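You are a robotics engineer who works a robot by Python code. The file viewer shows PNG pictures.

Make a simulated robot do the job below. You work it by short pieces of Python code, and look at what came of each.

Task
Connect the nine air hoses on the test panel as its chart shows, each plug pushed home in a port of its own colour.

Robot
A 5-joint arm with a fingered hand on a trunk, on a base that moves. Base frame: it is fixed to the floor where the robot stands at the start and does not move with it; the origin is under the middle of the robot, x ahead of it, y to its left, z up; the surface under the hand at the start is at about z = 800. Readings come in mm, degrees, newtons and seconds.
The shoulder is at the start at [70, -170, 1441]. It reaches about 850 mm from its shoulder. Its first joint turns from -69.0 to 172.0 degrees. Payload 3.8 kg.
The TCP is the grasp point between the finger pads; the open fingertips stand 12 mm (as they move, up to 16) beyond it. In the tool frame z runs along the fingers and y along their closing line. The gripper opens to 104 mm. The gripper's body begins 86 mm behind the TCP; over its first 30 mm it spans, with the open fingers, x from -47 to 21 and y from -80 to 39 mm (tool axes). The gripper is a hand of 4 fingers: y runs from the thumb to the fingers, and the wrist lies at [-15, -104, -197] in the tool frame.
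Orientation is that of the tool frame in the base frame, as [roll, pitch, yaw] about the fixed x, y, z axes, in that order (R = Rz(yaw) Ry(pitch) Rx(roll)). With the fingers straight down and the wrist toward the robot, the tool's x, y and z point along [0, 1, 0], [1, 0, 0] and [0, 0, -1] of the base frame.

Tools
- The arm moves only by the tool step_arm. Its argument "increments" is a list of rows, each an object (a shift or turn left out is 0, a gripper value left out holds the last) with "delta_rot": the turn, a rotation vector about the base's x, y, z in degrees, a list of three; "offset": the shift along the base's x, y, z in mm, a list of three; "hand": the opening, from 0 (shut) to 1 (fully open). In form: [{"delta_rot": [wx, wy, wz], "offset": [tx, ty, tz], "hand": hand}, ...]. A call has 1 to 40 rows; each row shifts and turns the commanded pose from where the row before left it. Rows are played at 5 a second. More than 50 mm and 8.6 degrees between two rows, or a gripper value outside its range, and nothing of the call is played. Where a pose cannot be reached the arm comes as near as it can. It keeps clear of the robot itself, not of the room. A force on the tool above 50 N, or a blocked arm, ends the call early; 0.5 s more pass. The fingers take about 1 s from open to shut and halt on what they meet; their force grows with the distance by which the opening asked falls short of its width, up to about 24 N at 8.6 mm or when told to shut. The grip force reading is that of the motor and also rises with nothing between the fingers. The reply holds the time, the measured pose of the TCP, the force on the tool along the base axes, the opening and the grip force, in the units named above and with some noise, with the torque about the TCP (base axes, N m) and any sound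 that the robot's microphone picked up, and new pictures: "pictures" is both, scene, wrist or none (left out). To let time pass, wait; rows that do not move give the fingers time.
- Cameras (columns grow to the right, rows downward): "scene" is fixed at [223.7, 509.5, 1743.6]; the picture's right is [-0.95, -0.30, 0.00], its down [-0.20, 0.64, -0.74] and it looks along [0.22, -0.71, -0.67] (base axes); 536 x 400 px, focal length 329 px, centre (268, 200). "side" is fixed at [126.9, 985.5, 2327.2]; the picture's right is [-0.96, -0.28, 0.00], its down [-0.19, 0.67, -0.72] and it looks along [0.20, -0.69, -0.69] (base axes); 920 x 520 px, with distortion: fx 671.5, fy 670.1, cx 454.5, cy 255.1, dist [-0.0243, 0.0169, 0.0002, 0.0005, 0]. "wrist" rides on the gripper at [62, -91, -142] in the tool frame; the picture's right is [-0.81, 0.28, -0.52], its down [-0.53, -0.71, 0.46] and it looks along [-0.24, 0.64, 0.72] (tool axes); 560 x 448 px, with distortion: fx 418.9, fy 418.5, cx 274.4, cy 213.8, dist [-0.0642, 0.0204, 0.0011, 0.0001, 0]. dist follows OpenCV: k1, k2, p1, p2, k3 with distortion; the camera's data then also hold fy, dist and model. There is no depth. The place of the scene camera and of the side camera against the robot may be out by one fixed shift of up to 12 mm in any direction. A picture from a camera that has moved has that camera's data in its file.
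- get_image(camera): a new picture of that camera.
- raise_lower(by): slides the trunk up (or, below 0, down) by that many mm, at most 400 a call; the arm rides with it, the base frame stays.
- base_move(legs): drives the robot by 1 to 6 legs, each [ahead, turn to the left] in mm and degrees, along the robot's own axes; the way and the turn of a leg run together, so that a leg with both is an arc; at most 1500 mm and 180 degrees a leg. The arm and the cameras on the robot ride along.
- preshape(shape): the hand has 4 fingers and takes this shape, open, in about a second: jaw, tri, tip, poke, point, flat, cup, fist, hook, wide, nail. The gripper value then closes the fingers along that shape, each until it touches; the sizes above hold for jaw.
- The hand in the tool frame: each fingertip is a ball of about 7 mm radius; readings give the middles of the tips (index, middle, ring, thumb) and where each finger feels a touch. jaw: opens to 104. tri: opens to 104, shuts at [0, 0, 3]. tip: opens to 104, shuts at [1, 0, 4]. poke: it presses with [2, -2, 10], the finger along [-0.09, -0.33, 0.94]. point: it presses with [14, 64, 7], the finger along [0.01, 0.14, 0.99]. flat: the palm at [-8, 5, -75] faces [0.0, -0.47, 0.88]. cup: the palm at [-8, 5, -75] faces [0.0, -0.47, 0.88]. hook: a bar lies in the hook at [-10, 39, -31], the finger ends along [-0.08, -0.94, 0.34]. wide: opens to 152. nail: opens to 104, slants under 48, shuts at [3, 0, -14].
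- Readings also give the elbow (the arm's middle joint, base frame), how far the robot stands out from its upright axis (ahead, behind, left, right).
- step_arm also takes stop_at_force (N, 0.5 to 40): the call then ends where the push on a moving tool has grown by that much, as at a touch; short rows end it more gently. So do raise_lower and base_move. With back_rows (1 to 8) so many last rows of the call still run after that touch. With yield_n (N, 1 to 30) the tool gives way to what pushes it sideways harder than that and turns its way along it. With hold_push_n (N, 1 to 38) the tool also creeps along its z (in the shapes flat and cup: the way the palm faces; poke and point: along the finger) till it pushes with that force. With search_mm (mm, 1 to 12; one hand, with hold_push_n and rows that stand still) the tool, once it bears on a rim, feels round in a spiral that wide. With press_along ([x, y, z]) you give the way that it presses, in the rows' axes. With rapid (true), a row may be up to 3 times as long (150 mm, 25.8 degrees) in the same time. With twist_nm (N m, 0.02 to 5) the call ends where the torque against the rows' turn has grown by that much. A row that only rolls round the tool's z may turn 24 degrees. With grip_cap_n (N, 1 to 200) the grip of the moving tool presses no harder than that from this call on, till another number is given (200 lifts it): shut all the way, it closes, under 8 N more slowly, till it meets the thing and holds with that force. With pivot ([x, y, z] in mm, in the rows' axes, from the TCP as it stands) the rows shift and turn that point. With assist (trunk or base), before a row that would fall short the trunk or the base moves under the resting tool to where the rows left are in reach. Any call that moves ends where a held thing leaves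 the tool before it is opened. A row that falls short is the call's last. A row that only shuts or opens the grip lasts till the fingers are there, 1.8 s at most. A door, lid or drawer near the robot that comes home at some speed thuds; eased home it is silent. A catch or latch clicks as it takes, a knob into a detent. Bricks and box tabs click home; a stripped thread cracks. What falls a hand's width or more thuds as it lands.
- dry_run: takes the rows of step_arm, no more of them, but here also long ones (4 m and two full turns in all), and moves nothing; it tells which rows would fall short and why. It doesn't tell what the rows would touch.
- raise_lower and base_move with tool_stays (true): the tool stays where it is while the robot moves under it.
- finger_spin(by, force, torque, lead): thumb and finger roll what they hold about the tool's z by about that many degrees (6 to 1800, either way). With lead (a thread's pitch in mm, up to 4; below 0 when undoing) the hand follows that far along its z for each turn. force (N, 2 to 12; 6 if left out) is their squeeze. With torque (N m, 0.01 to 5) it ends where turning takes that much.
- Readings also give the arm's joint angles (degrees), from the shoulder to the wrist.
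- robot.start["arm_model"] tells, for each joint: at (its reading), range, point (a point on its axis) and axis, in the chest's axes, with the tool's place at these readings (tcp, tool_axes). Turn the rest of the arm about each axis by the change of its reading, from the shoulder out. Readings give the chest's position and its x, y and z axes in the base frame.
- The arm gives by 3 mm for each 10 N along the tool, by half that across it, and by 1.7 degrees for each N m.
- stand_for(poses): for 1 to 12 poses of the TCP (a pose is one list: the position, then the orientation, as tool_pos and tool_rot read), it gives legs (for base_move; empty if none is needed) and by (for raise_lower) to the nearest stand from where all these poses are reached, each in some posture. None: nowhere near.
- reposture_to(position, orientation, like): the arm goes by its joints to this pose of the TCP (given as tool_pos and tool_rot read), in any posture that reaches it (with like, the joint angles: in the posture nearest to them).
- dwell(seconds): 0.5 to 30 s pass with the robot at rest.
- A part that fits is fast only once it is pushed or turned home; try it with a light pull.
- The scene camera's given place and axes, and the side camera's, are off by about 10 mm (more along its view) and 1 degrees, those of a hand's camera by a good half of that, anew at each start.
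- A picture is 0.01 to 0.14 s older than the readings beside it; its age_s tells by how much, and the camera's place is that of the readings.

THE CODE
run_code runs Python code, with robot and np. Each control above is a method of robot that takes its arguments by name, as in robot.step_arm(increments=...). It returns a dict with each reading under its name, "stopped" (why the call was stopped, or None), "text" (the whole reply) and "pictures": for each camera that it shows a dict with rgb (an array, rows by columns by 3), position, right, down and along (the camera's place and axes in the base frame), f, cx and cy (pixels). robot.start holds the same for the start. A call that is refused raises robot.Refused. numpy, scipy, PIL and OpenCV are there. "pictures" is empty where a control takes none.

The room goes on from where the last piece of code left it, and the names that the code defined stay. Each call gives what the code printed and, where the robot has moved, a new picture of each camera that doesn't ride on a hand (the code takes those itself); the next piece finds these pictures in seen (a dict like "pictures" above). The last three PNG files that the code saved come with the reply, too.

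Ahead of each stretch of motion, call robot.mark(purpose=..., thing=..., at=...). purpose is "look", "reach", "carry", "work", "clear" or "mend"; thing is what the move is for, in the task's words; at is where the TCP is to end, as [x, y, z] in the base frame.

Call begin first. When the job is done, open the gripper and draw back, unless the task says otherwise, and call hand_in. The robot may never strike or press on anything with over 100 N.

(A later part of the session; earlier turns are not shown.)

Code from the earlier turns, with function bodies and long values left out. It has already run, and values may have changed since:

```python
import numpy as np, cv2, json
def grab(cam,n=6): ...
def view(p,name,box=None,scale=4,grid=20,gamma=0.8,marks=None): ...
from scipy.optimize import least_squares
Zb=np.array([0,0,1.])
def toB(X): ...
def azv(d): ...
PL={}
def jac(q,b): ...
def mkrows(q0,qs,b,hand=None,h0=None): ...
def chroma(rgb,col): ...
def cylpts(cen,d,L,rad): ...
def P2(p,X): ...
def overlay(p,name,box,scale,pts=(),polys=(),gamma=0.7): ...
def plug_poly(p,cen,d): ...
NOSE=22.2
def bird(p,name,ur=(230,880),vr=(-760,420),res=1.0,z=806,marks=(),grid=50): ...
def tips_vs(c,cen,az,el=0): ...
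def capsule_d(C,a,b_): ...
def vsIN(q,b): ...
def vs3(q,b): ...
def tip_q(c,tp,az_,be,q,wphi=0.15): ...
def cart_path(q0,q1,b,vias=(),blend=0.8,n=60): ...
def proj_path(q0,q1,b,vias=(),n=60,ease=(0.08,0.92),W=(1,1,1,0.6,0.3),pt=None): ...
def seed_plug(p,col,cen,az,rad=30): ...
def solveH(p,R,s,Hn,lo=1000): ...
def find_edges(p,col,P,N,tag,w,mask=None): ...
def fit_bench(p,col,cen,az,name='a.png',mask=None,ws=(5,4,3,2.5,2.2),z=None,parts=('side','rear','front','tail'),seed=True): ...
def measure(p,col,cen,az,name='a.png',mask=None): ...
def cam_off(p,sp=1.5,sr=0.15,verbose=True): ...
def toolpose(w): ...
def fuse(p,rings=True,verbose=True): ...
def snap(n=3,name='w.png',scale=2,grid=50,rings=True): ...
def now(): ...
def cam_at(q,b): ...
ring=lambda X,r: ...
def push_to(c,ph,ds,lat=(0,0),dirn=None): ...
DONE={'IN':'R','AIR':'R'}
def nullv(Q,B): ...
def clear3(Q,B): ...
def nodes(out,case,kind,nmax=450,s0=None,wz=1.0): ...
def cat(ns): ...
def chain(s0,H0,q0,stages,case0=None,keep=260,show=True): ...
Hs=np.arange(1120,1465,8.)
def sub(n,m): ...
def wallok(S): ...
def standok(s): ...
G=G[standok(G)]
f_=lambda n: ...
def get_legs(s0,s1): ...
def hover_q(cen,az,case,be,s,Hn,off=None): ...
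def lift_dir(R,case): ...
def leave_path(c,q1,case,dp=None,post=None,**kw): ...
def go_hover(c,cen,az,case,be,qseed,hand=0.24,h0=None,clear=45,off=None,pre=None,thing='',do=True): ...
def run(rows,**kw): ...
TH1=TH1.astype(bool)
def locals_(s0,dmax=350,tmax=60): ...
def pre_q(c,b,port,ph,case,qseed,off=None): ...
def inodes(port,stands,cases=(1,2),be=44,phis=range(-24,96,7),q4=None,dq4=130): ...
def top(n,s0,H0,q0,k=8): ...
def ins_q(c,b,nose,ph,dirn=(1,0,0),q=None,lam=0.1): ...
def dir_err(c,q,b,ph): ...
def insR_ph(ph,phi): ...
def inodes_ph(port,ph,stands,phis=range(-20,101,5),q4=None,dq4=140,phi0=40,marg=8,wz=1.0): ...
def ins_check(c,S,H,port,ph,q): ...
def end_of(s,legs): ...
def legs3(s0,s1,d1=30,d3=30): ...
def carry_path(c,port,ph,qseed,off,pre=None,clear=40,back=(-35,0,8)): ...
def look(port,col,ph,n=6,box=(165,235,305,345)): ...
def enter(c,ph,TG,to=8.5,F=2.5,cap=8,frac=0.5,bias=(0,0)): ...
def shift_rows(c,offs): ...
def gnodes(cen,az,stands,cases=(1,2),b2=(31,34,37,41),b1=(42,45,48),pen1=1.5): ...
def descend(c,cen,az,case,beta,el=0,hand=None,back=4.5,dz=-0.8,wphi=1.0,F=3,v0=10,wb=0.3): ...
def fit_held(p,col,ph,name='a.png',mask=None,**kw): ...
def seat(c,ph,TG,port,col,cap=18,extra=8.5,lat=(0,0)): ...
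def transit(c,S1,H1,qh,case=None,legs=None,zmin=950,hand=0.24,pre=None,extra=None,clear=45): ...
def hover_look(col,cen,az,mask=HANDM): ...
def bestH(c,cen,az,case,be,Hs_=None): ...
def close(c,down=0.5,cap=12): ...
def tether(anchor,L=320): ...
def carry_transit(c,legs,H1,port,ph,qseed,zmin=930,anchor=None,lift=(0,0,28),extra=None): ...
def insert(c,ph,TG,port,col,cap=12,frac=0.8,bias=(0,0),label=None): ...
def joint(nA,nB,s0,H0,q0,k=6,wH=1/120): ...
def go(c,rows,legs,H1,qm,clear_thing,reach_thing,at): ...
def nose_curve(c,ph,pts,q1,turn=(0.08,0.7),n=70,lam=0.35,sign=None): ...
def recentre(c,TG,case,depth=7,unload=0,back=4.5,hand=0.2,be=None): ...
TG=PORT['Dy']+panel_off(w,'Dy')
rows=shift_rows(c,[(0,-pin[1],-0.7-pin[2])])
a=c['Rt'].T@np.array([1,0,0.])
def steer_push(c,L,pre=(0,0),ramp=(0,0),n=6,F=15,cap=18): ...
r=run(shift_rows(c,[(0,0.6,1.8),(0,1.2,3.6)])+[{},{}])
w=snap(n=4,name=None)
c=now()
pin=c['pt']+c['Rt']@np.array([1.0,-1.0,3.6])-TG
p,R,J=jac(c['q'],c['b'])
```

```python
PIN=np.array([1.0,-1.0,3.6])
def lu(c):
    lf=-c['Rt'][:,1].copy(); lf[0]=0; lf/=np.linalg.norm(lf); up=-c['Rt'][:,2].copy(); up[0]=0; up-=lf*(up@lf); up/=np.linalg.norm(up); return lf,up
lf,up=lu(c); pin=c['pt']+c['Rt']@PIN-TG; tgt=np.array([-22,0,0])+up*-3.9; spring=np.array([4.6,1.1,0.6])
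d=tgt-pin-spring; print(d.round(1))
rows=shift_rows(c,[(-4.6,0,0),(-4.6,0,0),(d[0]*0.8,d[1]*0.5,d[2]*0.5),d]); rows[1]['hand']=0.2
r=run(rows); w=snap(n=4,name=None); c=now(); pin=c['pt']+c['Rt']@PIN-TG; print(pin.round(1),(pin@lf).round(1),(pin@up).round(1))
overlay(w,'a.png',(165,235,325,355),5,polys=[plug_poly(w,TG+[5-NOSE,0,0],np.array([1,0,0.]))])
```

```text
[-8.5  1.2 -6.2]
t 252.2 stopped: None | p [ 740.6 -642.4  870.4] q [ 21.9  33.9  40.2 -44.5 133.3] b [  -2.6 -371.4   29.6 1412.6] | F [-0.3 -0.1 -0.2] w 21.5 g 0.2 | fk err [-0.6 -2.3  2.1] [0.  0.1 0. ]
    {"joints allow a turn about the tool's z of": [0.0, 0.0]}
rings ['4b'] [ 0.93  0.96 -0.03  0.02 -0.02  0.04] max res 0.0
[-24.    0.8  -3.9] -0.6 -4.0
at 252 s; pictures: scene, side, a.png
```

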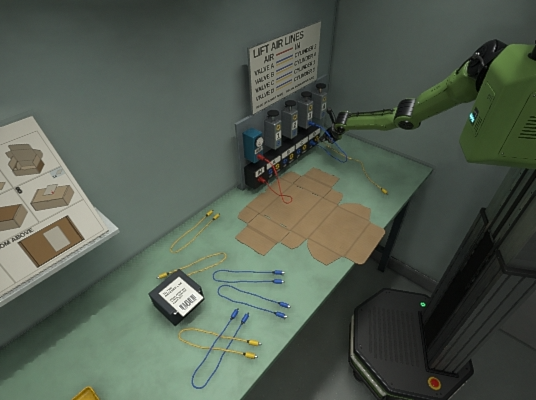

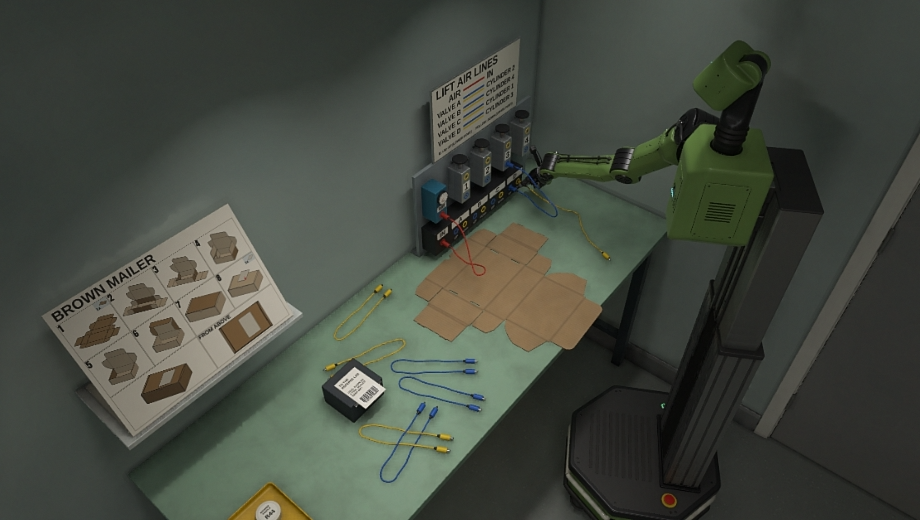

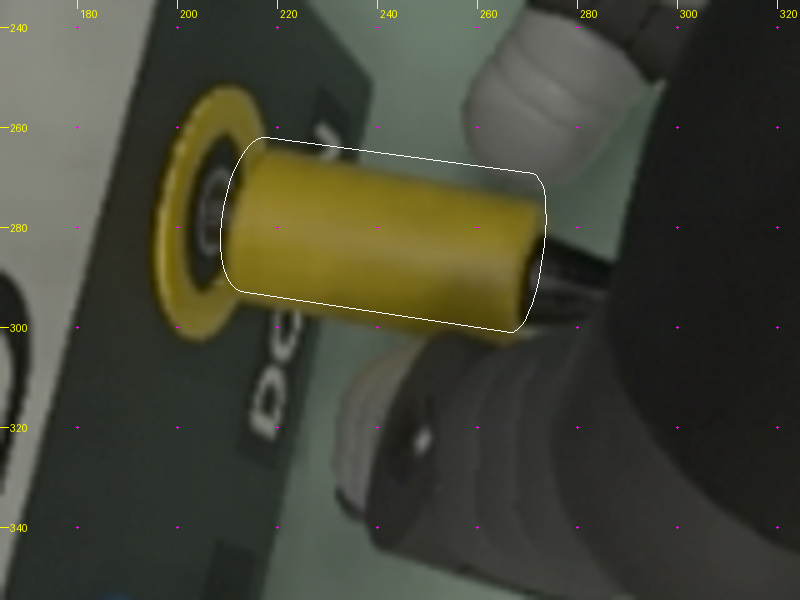

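```python
lf,up=lu(c); rows=shift_rows(c,[np.array([1.2,0,0])-up*1.2]); rows[0]['hand']=0.0
r=run(rows+[{},{},{}],grip_cap_n=14); print(toB(r['mean force']).round(1),r['fingertips'][0],r['fingertips'][3])
w=snap(n=5,name=None); c=now(); pin=c['pt']+c['Rt']@PIN-TG; print(pin.round(1),(pin@lf).round(1),(pin@up).round(1))
RM=TH1.copy(); RM[:,:222]=True
a=c['Rt'].T@(np.array([1,0,0.])+up*0.1); a/=np.linalg.norm(a); ph=fit_held(w,'y',(c['Rt'].T@(TG+[5,0,0]-c['pt']),a),mask=RM); n_=c['pt']+c['Rt']@ph[0]-TG; print(n_.round(1),np.degrees((c['Rt']@ph[1])[1:]).round(1))
```

```text
t 253.5 stopped: None | p [ 742.2 -640.6  868. ] q [ 22.6  33.8  39.  -43.9 132.9] b [  -2.6 -371.4   29.6 1412.6] | F [ 0.1 -0.4  0.3] w 9.6 g 14.2 | fk err [-0.3 -0.6  0.6] [ 0.1  0.1 -0. ]
    {'mean force': [-0.21, 0.17, 0.45], 'touch': [[1.3, 6.9, 3.1], None, None, [0.7, -7.2, 2.2]], "joints allow a turn about the tool's z of": [0.0, 0.0]}
[-0.3  0.1  0.4] [1.1, 11.0, 3.6] [0.3, -11.9, 3.4]
rings ['Dy'] [ 0.75  0.67  0.12  0.04 -0.05  0.03] max res 0.0
[-22.7   1.8  -4.8] -0.0 -5.1
held n 30 rms 0.54 dr -0.0 | ahead 6.8 low -2.4 y 0.2 beta 53.3 yaw -2.3 nose [25.3 -1.  19.1]
[ 5.9 -0.5 -2.1] [-0.7  2.4]
at 253 s; pictures: scene, side, a.png
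```

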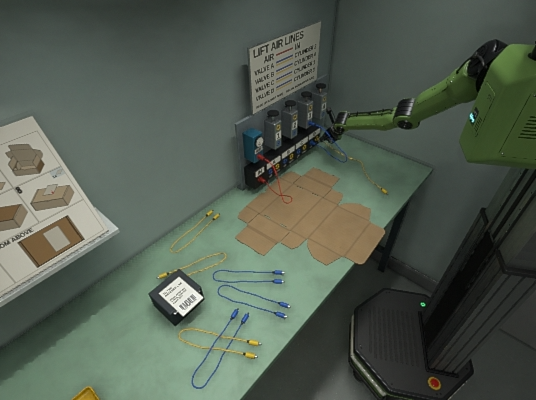

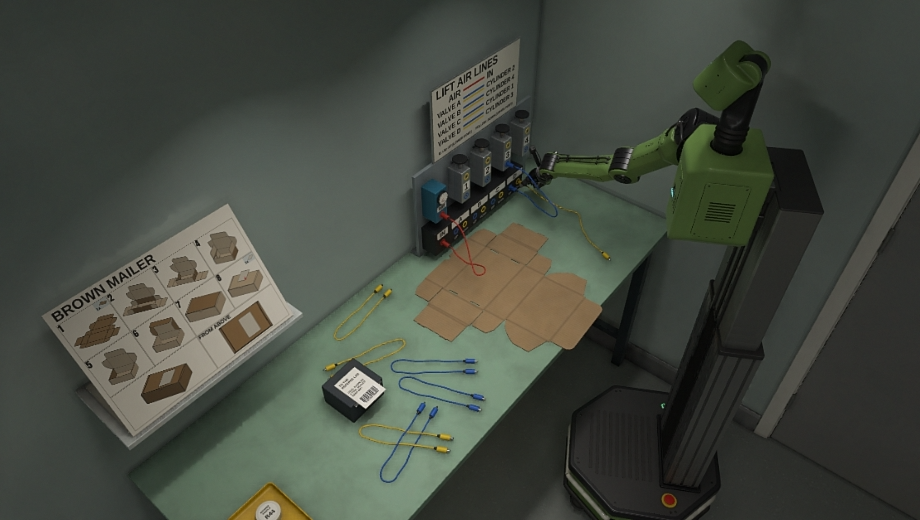

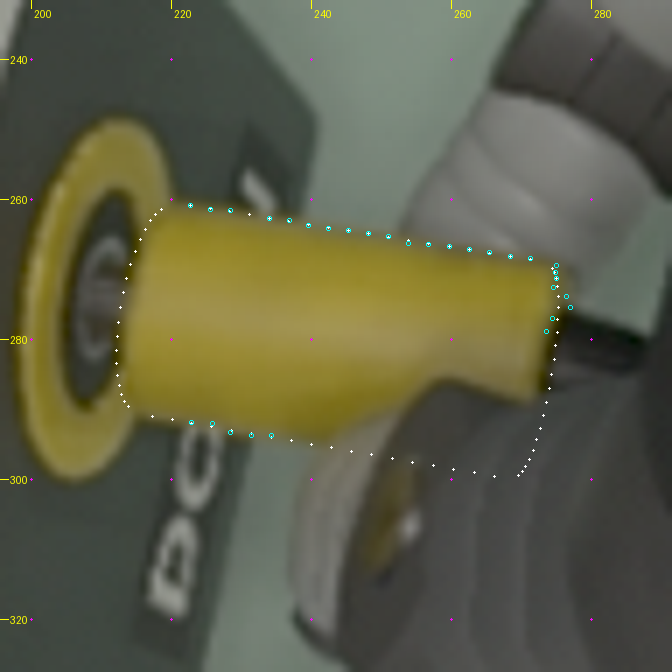

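```python
r=steer_push(c,12.5,pre=(0.8,2.2),ramp=(1.8,0.3),n=6,F=17); print(r['fingertips'][0],r['fingertips'][3])
w=snap(n=4,name=None); c=now(); pin=c['pt']+c['Rt']@PIN-TG; print(pin.round(1),(pin@lf).round(1),(pin@up).round(1))
overlay(w,'a.png',(165,235,325,355),5,polys=[plug_poly(w,TG+[9.5-NOSE,0,0],np.array([1,0,0.]))])
```

```text
t 255.7 stopped: stopped in row 8: the force on the tool changed by as much as was asked; the commanded pose now lies on the row's line, as far along as the tool got | p [ 743.6 -641.5  868. ] q [ 25.8  33.4  33.7 -42.1 131.4] b [  -6.5 -371.3   29.7 1413.6] | F [-8.2 -0.2  2. ] w 9.7 g 18.3 | fk err [ 1.  -1.7  3.4] [ 0.1 -0.1 -0. ]
    {'touch': [[0.7, 7.2, 2.8], None, None, [-0.7, -6.0, 0.7]], "joints allow a turn about the tool's z of": [0.0, 0.0], 'stopped in row 8': "the force on the tool changed by as much as was asked; the commanded pose now lies on the row's line, as far along as the tool got"}
[1.1, 11.0, 3.6] [-1.6, -11.1, 1.9]
rings ['Dy'] [ 1.86  0.4   0.26  0.02 -0.08  0.02] max res 0.0
[-20.1   1.1  -6.4] -1.2 -6.4
at 256 s; pictures: scene, side, a.png
```

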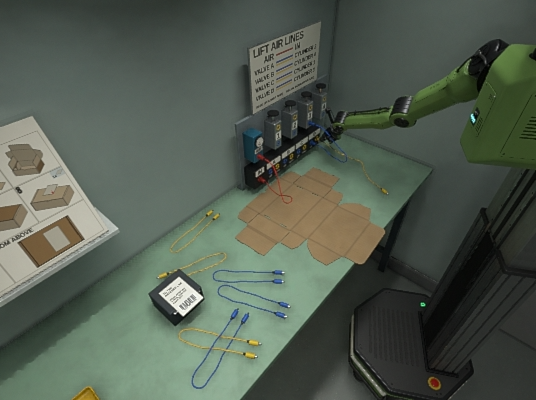

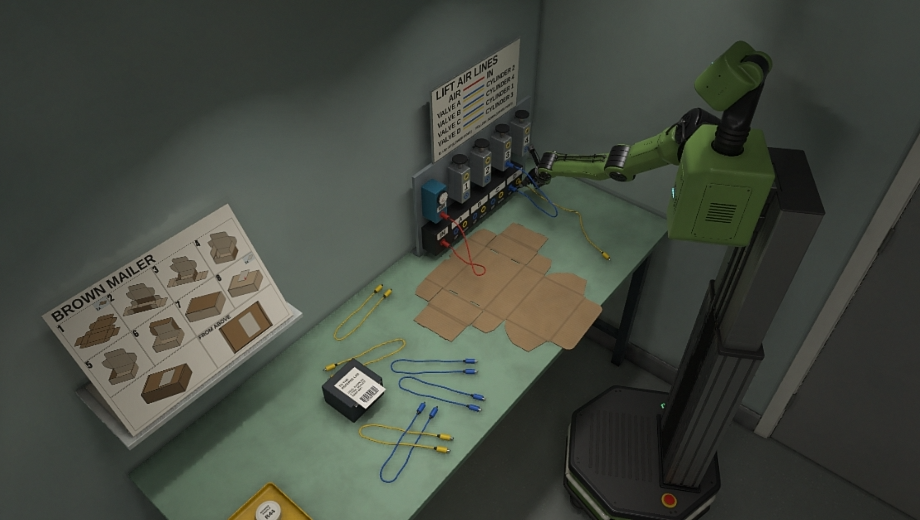

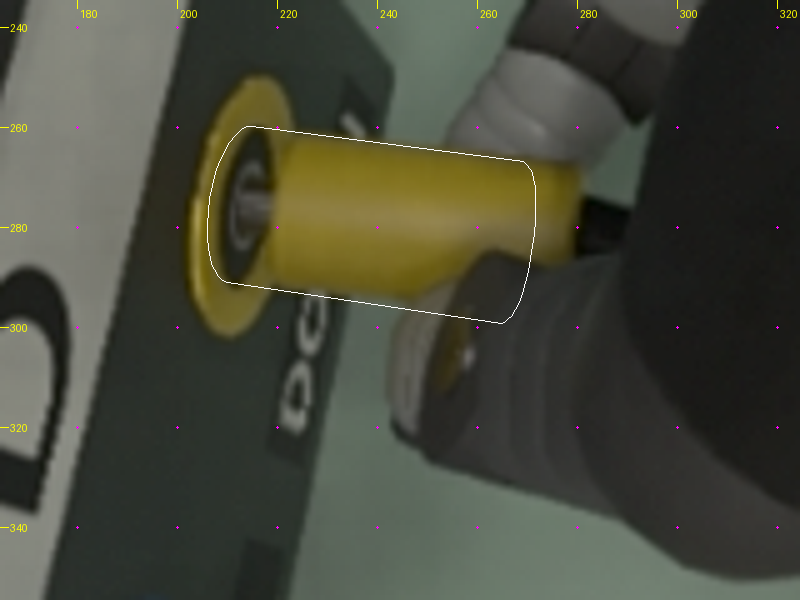

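```python
def step_lu(c,du,dl,dup,n=2,**kw):
    lf,up=lu(c); d=np.array([du,0,0])+lf*dl+up*dup
    r=run(shift_rows(c,[d*(i+1)/n for i in range(n)])+[{},{}],**kw); F=toB(r['mean force']); w=snap(n=3,name=None); c=now(); pin=c['pt']+c['Rt']@PIN-TG
    print('F ax %.1f left %.1f up %.1f'%(F[0],F@lf,F@up),'| pin u %.1f left %.1f up %.1f'%(pin[0],pin@lf,pin@up),r['fingertips'][0],r['fingertips'][3],r.get('heard'))
    overlay(w,'a.png',(185,240,305,330),5,polys=[plug_poly(w,TG+[9.5-NOSE,0,0],np.array([1,0,0.]))]); return c,w,r
c,w,r=step_lu(c,0,2.3,3.3)
```

```text
t 256.6 stopped: None | p [ 744.  -641.9  868.5] q [ 25.1  33.5  35.6 -43.8 131.7] b [  -4.1 -372.2   29.6 1413.4] | F [-7.7 -0.1 -1.8] w 9.7 g 17.8 | fk err [ 0.  -1.6  1.5] [-0.1 -0.  -0. ]
    {'mean force': [-7.53, 3.06, -0.94], 'touch': [[1.3, 7.1, 3.0], None, None, [0.0, -5.7, 3.0]], "joints allow a turn about the tool's z of": [0.0, 0.0]}
F ax -8.1 left -0.5 up -0.8 | pin u -22.2 left -2.0 up -4.4 [1.1, 11.0, 3.6] [-1.4, -11.0, 2.0] None
at 257 s; pictures: scene, side, a.png
```

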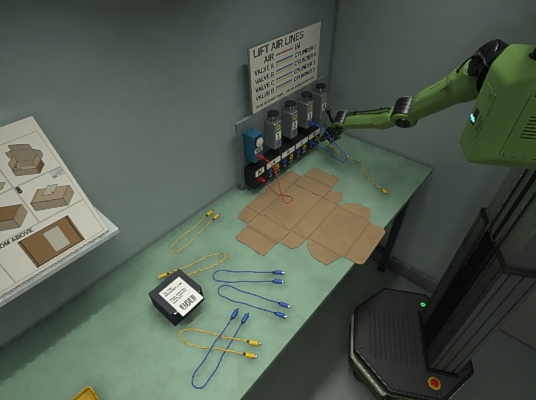

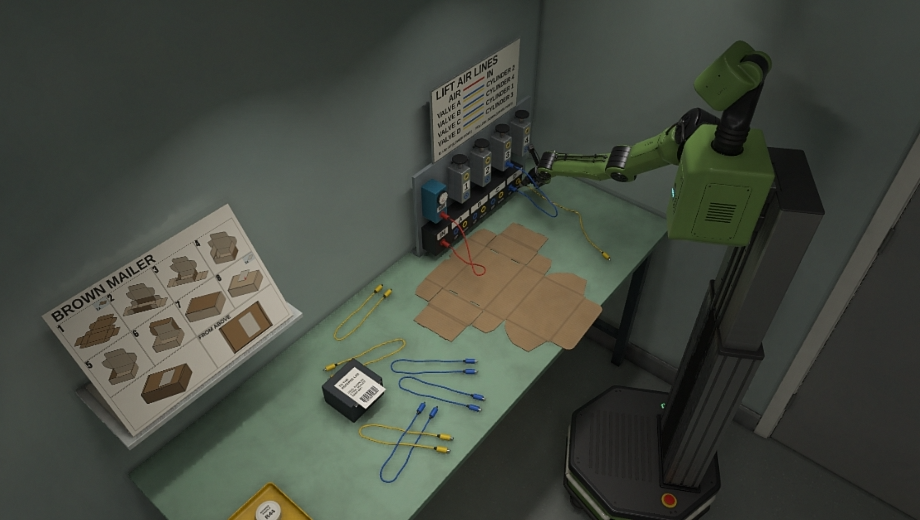

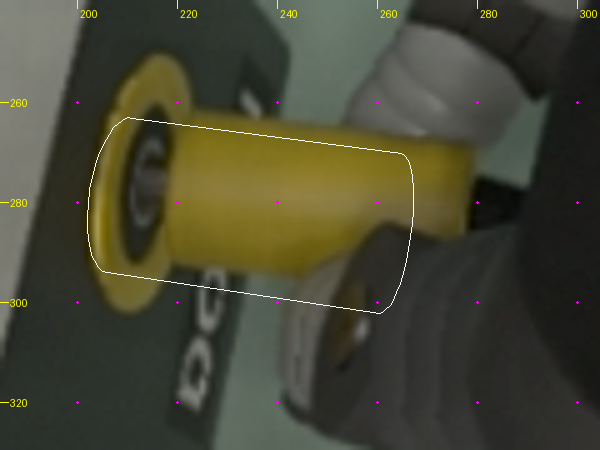

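```python
c,w,r=step_lu(c,5,1.7,1.2,n=3,grip_cap_n=20)
```

```text
t 257.8 stopped: None | p [ 748.  -640.4  869. ] q [ 26.7  33.4  33.5 -43.2 130.8] b [  -3.9 -372.3   29.6 1413.4] | F [-9.1 -1.2 -1. ] w 9.3 g 20.4 | fk err [ 0.  -0.8  0.8] [-0.1 -0.  -0. ]
    {'mean force': [-10.32, 4.35, -1.6], 'touch': [[1.2, 6.5, 3.0], None, None, [0.5, -6.3, 2.1]], "joints allow a turn about the tool's z of": [0.0, 0.0], 'heard': 'snap'}
F ax -11.2 left -0.7 up -1.5 | pin u -17.7 left -0.5 up -4.3 [1.1, 11.0, 3.6] [-1.4, -11.0, 2.0] snap
at 258 s; pictures: scene, side, a.png
```

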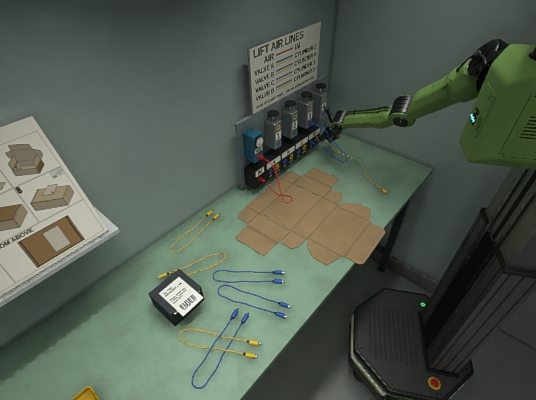

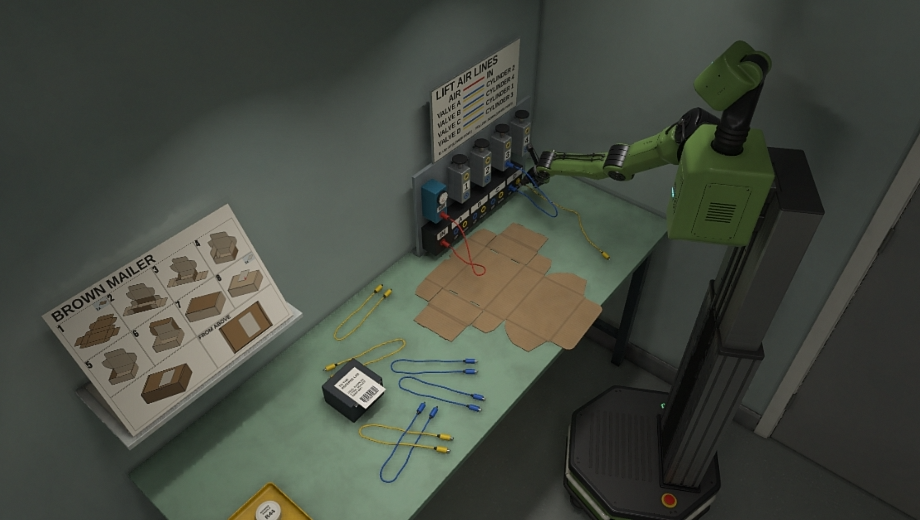

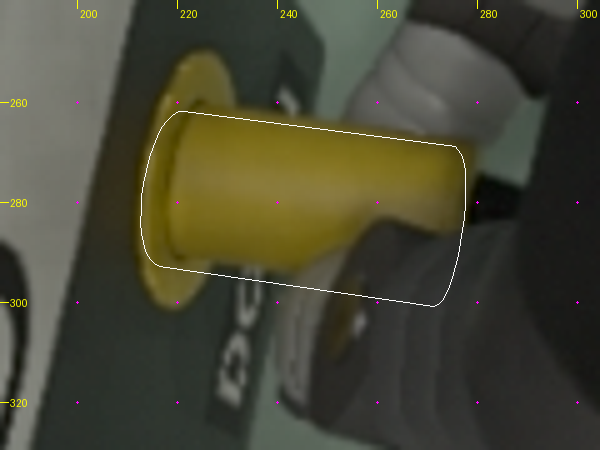

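```python
c,w,r=step_lu(c,-10,-3,-3,n=4)
sd=grab('side',8); sc=grab('scene',8); bird(sd,'b.png',ur=(260,860),vr=(-860,-360),res=0.7)
```

```text
t 259.0 stopped: None | p [ 746.1 -640.   869. ] q [ 23.9  33.7  37.4 -43.9 132.3] b [  -2.4 -371.1   29.7 1414.5] | F [3.2 1.4 0. ] w 8.7 g 20.2 | fk err [ 0.7 -0.9 -0.9] [ 0.  -0.1 -0.1]
    {'mean force': [3.12, -0.42, 0.75], 'touch': [[2.1, 7.5, 2.5], None, None, [2.8, -7.0, 2.6]], "joints allow a turn about the tool's z of": [0.0, 0.0]}
rings ['Dy'] [ 0.73  0.9   0.07  0.05 -0.04  0.03] max res 0.0
F ax 3.0 left 1.1 up 0.4 | pin u -19.5 left 1.1 up -4.6 [1.1, 10.5, 2.8] [2.6, -11.2, 3.1] None
at 259 s; pictures: scene, side, a.png, b.png
```

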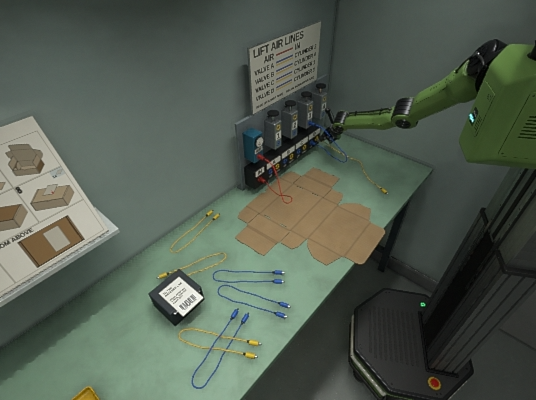

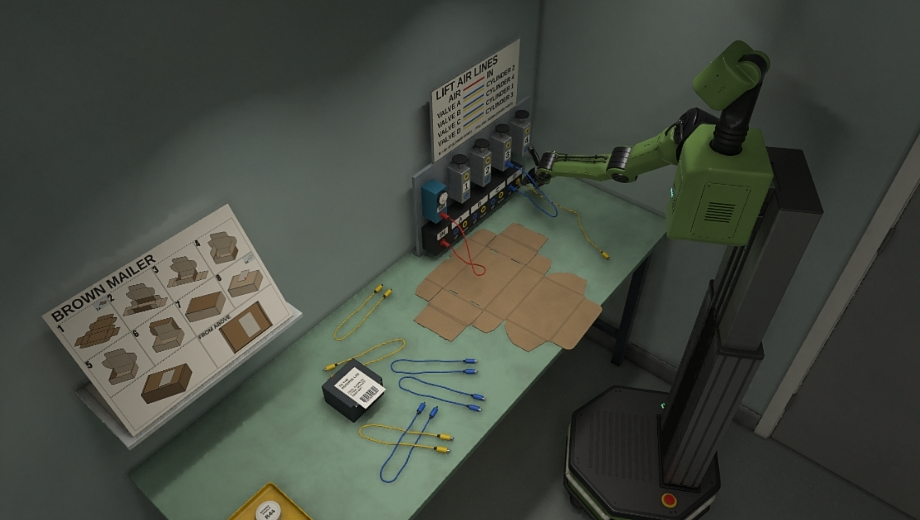

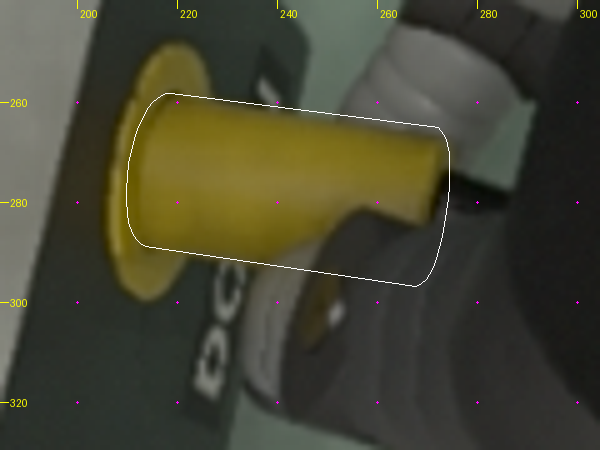

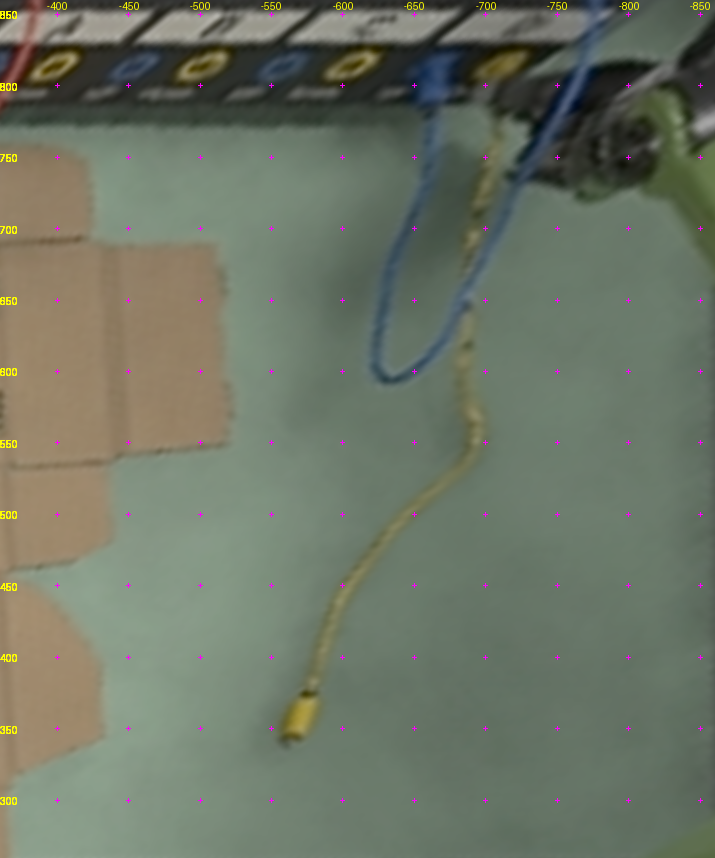

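```python
DONE['Dy']='Y4'
from scipy.ndimage import gaussian_filter
def fit_small(p,col,cen,az,name=None,half=9):
    """fit a lying plug in a far camera by comparing a blurred rendering of body and hose stub with the colour picture"""
    cen=np.array(cen,float); uv=P2(p,cen); x0,y0=int(uv[0])-half,int(uv[1])-half; n=2*half+1; f=p['rgb'][y0:y0+n,x0:x0+n].astype(float); S=8
    def masks(x):
        c_=np.r_[x[:2],cen[2]]; d=azv(x[2]); out=[]
        for s,L,r in((0,26,7),(-17,8,3.6),(17.5,9,2.6),(-33,24,2)):
            q=P2(p,cylpts(c_+s*d-(0 if s>-30 else 3)*Zb,d,L,r)); q=(q-[x0,y0]+0.5)*S-0.5; im=np.zeros((n*S,n*S),np.uint8); cv2.fillConvexPoly(im,cv2.convexHull(np.round(q*16).astype(np.int32)),255,cv2.LINE_AA,4); out.append(im/255.)
        b,t,no,h=out; t=t*(1-b); no=no*(1-b); h=h*(1-b)*(1-t)
        return [gaussian_filter(m,0.65*S).reshape(n,S,n,S).mean((1,3)).ravel() for m in(b+0.8*h,t,no)]
    ch=chroma(f,col).ravel(); L=np.log(f.sum(-1)+20).ravel(); yy,xx=np.mgrid[:n,:n]; W=np.exp(-((xx-half)**2+(yy-half)**2)/(2*6.**2)).ravel()
    def rs(x):
        b,t,no=masks(x); A=np.c_[np.ones(n*n),b]*W[:,None]; r1=A@np.linalg.lstsq(A,ch*W,rcond=None)[0]-ch*W
        A=np.c_[np.ones(n*n),b,t,no,xx.ravel(),yy.ravel()]*W[:,None]; r2=A@np.linalg.lstsq(A,L*W,rcond=None)[0]-L*W
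        return np.r_[r1,1.5*r2]
    best=min((least_squares(rs,[cen[0],cen[1],az+da],diff_step=None,x_scale=[1,1,4],jac=lambda x:np.array([(rs(x+e)-rs(x-e))/(2*e.sum()) for e in np.diag([0.6,0.6,2.5])]).T,max_nfev=15) for da in(-15,15)),key=lambda f:f.cost)
    print('small fit',best.x.round(1),best.cost.round(3)); return np.r_[best.x[:2],cen[2]],best.x[2]
a1=fit_small(sd,'y',(357,-570,807),155); a2=fit_small(sc,'y',(357,-570,807),155)
for k,col in(('B1a','b'),('B1b','b'),('Y1a','y'),('Y3a','y')): print(k,PL[k][0].round(),round(PL[k][1],1)); fit_small(sd,col,*PL[k])
```

```text
small fit [ 358.5 -568.5  156.4] 5.593
small fit [ 358.2 -568.5  153.9] 3.647
B1a [431.  51. 807.] -140.7
small fit [ 430.3   50.2 -141.3] 8.501
B1b [408.  80. 807.] -141.6
small fit [ 407.7   78.3 -141.8] 10.299
Y1a [829.  14. 807.] -83.8
small fit [828.2  11.4 -83.6] 8.225
Y3a [328. 281. 807.] -147.8
small fit [ 327.7  279.9 -151.4] 6.771
at 259 s; pictures: none, as the robot has not moved
```

```python
import inspect
sd=snap('side',n=4,name=None) if False else None
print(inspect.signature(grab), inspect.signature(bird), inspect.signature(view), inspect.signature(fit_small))
sd=grab('side',4); sc=grab('scene',4)
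view(sd,'sd.png',None,1.6); bird(sd,'b.png',(200,870),(-880,420),1.0)
c=now(); print(c['q'].round(1),c['b'].round(1),c['pt'].round(1))
```

```text
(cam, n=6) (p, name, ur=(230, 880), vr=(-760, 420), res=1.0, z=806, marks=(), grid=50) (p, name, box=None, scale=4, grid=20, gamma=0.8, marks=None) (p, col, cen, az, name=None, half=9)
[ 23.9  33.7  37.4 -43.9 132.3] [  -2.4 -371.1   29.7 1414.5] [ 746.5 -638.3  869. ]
at 259 s; pictures: sd.png, b.png
```

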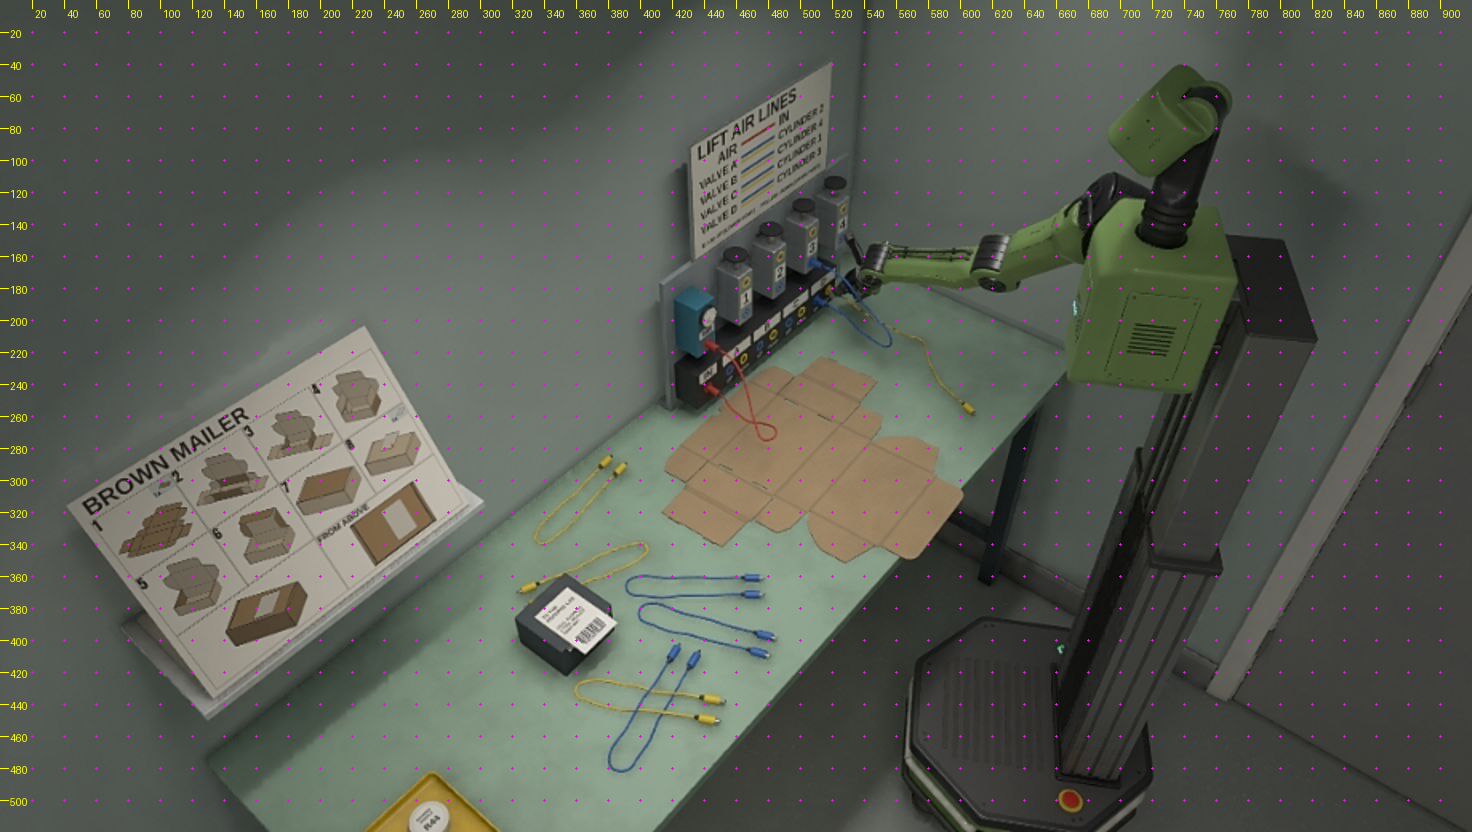

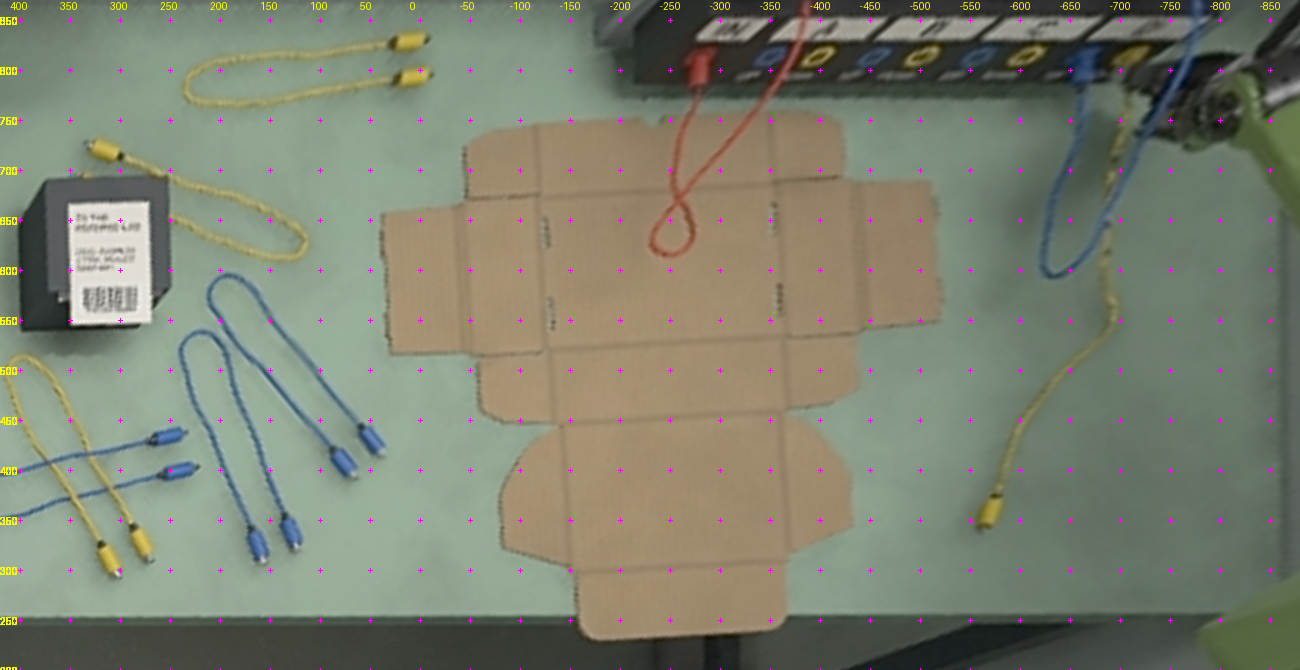

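```python
cen,az=fit_small(sd,'y',np.array([358.4,-568.5,807.]),155.,name='a.png'); print(cen,az)
print(len(G), G.min(0), G.max(0))
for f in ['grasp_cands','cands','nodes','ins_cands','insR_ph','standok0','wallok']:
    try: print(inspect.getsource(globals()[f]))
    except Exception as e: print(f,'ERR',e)
```

```text
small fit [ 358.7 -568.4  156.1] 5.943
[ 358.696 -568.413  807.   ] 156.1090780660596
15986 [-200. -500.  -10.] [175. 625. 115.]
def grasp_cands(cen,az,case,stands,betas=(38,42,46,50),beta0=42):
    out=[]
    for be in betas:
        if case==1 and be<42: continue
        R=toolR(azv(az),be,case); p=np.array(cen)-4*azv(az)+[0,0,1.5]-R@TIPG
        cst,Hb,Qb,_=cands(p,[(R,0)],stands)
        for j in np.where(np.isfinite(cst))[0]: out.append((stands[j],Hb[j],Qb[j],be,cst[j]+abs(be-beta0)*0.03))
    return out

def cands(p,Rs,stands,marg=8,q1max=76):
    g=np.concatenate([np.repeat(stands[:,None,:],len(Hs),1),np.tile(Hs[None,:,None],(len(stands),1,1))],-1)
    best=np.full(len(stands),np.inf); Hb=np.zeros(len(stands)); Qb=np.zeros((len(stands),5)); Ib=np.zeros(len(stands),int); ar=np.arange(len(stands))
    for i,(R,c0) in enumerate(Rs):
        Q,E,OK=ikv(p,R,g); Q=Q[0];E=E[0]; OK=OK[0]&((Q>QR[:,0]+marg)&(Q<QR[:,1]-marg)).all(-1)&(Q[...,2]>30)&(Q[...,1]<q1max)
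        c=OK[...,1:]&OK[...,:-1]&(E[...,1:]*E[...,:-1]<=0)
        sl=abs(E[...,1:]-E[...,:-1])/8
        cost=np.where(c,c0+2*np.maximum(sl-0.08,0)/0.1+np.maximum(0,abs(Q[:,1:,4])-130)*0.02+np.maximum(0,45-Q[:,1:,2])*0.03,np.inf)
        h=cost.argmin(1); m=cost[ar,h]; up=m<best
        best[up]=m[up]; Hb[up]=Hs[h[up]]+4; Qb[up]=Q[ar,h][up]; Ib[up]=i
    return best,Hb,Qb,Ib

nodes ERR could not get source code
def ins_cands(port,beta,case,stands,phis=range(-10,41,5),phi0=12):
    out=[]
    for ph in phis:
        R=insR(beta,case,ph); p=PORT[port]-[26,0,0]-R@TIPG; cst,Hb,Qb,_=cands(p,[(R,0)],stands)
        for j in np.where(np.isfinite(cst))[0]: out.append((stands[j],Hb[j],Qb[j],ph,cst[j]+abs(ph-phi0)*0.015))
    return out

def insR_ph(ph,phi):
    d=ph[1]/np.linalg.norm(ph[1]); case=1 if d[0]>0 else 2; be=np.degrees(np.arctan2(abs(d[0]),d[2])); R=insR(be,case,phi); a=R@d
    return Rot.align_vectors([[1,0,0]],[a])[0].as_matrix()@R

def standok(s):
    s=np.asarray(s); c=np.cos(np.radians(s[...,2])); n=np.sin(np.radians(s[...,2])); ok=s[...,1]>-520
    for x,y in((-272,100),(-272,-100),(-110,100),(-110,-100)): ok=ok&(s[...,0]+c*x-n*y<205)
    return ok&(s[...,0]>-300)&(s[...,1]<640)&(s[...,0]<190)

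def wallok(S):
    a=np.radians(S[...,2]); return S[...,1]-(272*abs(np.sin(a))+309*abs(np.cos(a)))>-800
at 259 s; pictures: none, as the robot has not moved
```

```python
print(Hs[[0,-1]], len(Hs))
Gs=G[(G[:,1]<100)]
for a_ in (156,160,164,168,172):
    n=gnodes(cen,a_,Gs,cases=(2,),b2=(31,34,37,41,45,49))
    print('az',a_, None if n is None else len(n['S']))
    if n is not None: top(n,c['b'],c['b'][3],c['q'],k=4)
for a_ in (156,150,146):
    n=gnodes(cen,a_,Gs,cases=(1,),b1=(42,45,48,52))
    print('case1 az',a_, None if n is None else len(n['S']))
    if n is not None: top(n,c['b'],c['b'][3],c['q'],k=4)
```

```text
[1120. 1464.] 44
az 156 61
0 5.52 case 2 [ 150. -225.   10.] 1460.0 [   5.   21.   45. -106.   93.] x 41 cs 2.1 cl 20.0 49.0 null [ 0.06  0.02 -0.08 -0.56  0.55  0.62] legs [159.  33.  57. -53.]
3 6.34 case 2 [ 150. -200.   10.] 1444.0 [   8.   24.   40. -107.   88.] x 37 cs 2.61 cl 19.0 43.0 null [ 0.08  0.   -0.09 -0.48  0.69  0.54] legs [182.  42.  54. -61.]
1 6.45 case 2 [ 175. -175.    5.] 1452.0 [  -2.   24.   59. -105.   95.] x 49 cs 2.55 cl 24.0 67.0 null [ 0.06  0.04 -0.07 -0.66  0.51  0.55] legs [213.  42.  60. -66.]
8 6.68 case 2 [  75. -275.   15.] 1460.0 [  13.   19.   38. -105.   99.] x 45 cs 2.94 cl 22.0 57.0 null [ 0.07  0.02 -0.08 -0.61  0.53  0.59] legs [206.  33. -84. -48.]
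az 160 95
2 5.21 case 2 [ 150. -250.   15.] 1460.0 [   7.   20.   38. -107.   90.] x 34 cs 2.25 cl 17.0 53.0 null [ 0.07  0.01 -0.09 -0.51  0.59  0.63] legs [ 98.  25. 100. -40.]
3 5.85 case 2 [ 100. -250.   15.] 1460.0 [   6.   21.   47. -106.   96.] x 45 cs 2.27 cl 22.0 68.0 null [ 0.06  0.03 -0.07 -0.65  0.46  0.6 ] legs [146.  42.  16. -56.]
1 5.92 case 2 [ 150. -200.   10.] 1452.0 [  -0.   23.   55. -107.   93.] x 45 cs 2.17 cl 22.0 68.0 null [ 0.06  0.03 -0.07 -0.65  0.49  0.58] legs [182.  42.  54. -61.]
0 5.93 case 2 [ 175. -175.   10.] 1444.0 [   2.   25.   46. -106.   86.] x 37 cs 2.16 cl 19.0 56.0 null [ 0.07  0.01 -0.09 -0.53  0.64  0.55] legs [198.  42.  75. -61.]
az 164 140
9 5.75 case 2 [ 100. -275.   20.] 1460.0 [   9.   20.   37. -106.   92.] x 37 cs 2.66 cl 19.0 69.0 null [ 0.07  0.02 -0.09 -0.58  0.55  0.6 ] legs [ 50.  33.  94. -43.]
5 5.78 case 2 [ 175. -200.   15.] 1460.0 [   2.   23.   40. -103.   86.] x 34 cs 2.44 cl 17.0 67.0 null [ 0.07  0.01 -0.1  -0.54  0.62  0.57] legs [169.  33.  82. -48.]
0 5.78 case 2 [ 125. -225.   15.] 1460.0 [  -0.   22.   53. -105.   94.] x 45 cs 2.18 cl 22.0 80.0 null [ 0.05  0.04 -0.07 -0.68  0.43  0.59] legs [155.  42.  44. -56.]
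1 5.8 case 2 [ 150. -200.   15.] 1444.0 [   3.   24.   42. -107.   85.] x 34 cs 2.19 cl 17.0 67.0 null [ 0.07  0.01 -0.09 -0.54  0.63  0.56] legs [164.  42.  72. -56.]
az 168 186
0 4.92 case 2 [ 125. -250.   20.] 1460.0 [   2.   21.   45. -106.   90.] x 37 cs 1.78 cl 18.0 83.0 null [ 0.06  0.03 -0.08 -0.62  0.46  0.63] legs [ 76.  33. 104. -43.]
1 5.27 case 2 [ 175. -200.   15.] 1460.0 [  -7.   24.   57. -104.   90.] x 41 cs 1.92 cl 20.0 87.0 null [ 0.04  0.04 -0.08 -0.67  0.41  0.62] legs [169.  33.  82. -48.]
5 5.3 case 2 [ 150. -225.   20.] 1452.0 [   2.   23.   40. -106.   85.] x 31 cs 2.14 cl 17.0 78.0 null [ 0.07  0.01 -0.1  -0.56  0.59  0.59] legs [102.  33. 114. -43.]
12 5.42 case 2 [ 175. -225.   15.] 1460.0 [ -14.   22.   70. -105.   98.] x 49 cs 2.39 cl 24.0 100.0 null [ 0.02  0.06 -0.06 -0.75  0.24  0.62] legs [147.  25.  86. -40.]
az 172 245
1 4.27 case 2 [ 125. -275.   25.] 1460.0 [   3.   20.   39. -107.   88.] x 31 cs 1.83 cl 16.0 90.0 null [ 0.06  0.02 -0.09 -0.59  0.48  0.65] legs [ 94.  17.  67. -21.]
0 4.81 case 2 [ 175. -200.   20.] 1452.0 [  -5.   24.   47. -105.   83.] x 31 cs 1.61 cl 16.0 90.0 null [ 0.05  0.03 -0.09 -0.6   0.52  0.61] legs [127.  33. 124. -43.]
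3 5.35 case 2 [ 125. -225.   20.] 1452.0 [  -5.   24.   56. -107.   90.] x 41 cs 1.88 cl 21.0 100.0 null [ 0.05  0.04 -0.07 -0.7   0.38  0.61] legs [133.  42.  66. -51.]
2 5.36 case 2 [ 150. -200.   20.] 1452.0 [  -3.   25.   47. -104.   84.] x 34 cs 1.88 cl 17.0 95.0 null [ 0.06  0.03 -0.09 -0.63  0.52  0.58] legs [128.  42. 108. -51.]
case1 az 156 6
0 8.26 case 1 [   0. -500.   95.] 1404.0 [-56.  26.  39.  69.  71.] x 52 cs 4.84 cl 28.0 136.0 null [ 0.04 -0.06 -0.15  0.13  0.73  0.67] legs [  -2.   58. -127.    7.]
1 9.03 case 1 [ -25. -500.   95.] 1372.0 [-58.  30.  37.  76.  76.] x 48 cs 5.64 cl 24.0 131.0 null [ 0.06 -0.07 -0.16  0.2   0.74  0.64] legs [ -13.   42. -120.   24.]
2 9.89 case 1 [ -75. -500.   90.] 1364.0 [-58.  37.  39.  72.  78.] x 52 cs 6.65 cl 27.0 137.0 null [ 0.08 -0.07 -0.17  0.22  0.76  0.61] legs [ -17.    8. -137.   52.]
3 11.2 case 1 [-100. -500.   90.] 1348.0 [-57.  40.  35.  76.  80.] x 52 cs 7.8 cl 26.0 138.0 null [ 0.1  -0.08 -0.17  0.27  0.77  0.57] legs [ -39.    0. -133.   60.]
case1 az 150 31
0 6.96 case 1 [  75. -500.   95.] 1404.0 [-58.  18.  45.  69.  71.] x 45 cs 2.85 cl 22.0 131.0 null [-0.01 -0.04 -0.11  0.07  0.65  0.76] legs [ 175.   42. -264.   24.]
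1 7.28 case 1 [  75. -475.   95.] 1396.0 [-58.  18.  40.  74.  70.] x 45 cs 3.21 cl 22.0 131.0 null [-0.01 -0.06 -0.11  0.12  0.66  0.75] legs [ 169.   42. -235.   24.]
3 7.49 case 1 [  25. -500.   90.] 1420.0 [-56.  25.  47.  61.  70.] x 52 cs 3.79 cl 28.0 139.0 null [ 0.01 -0.04 -0.13  0.08  0.71  0.7 ] legs [ 114.   33. -219.   27.]
2 7.65 case 1 [  50. -500.   95.] 1388.0 [-57.  21.  41.  75.  76.] x 42 cs 3.64 cl 18.0 129.0 null [ 0.01 -0.06 -0.13  0.14  0.65  0.75] legs [ 128.   42. -228.   24.]
case1 az 146 50
0 6.77 case 1 [ 100. -500.   90.] 1444.0 [-56.  16.  51.  57.  64.] x 52 cs 2.33 cl 28.0 141.0 null [-0.02 -0.02 -0.09  0.03  0.67  0.74] legs [ 218.   58. -307.    2.]
1 6.77 case 1 [ 100. -475.   90.] 1436.0 [-57.  15.  47.  61.  64.] x 52 cs 2.48 cl 28.0 141.0 null [-0.01 -0.03 -0.09  0.06  0.68  0.73] legs [ 229.   50. -286.   10.]
2 6.95 case 1 [ 100. -450.   90.] 1428.0 [-57.  15.  42.  66.  63.] x 52 cs 2.81 cl 28.0 141.0 null [-0.01 -0.04 -0.09  0.11  0.68  0.72] legs [ 238.   33. -258.   27.]
3 6.97 case 1 [  75. -500.   90.] 1412.0 [-57.  20.  48.  65.  72.] x 45 cs 2.84 cl 22.0 132.0 null [-0.01 -0.04 -0.11  0.1   0.64  0.76] legs [ 198.   42. -283.   19.]
at 259 s; pictures: none, as the robot has not moved
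```

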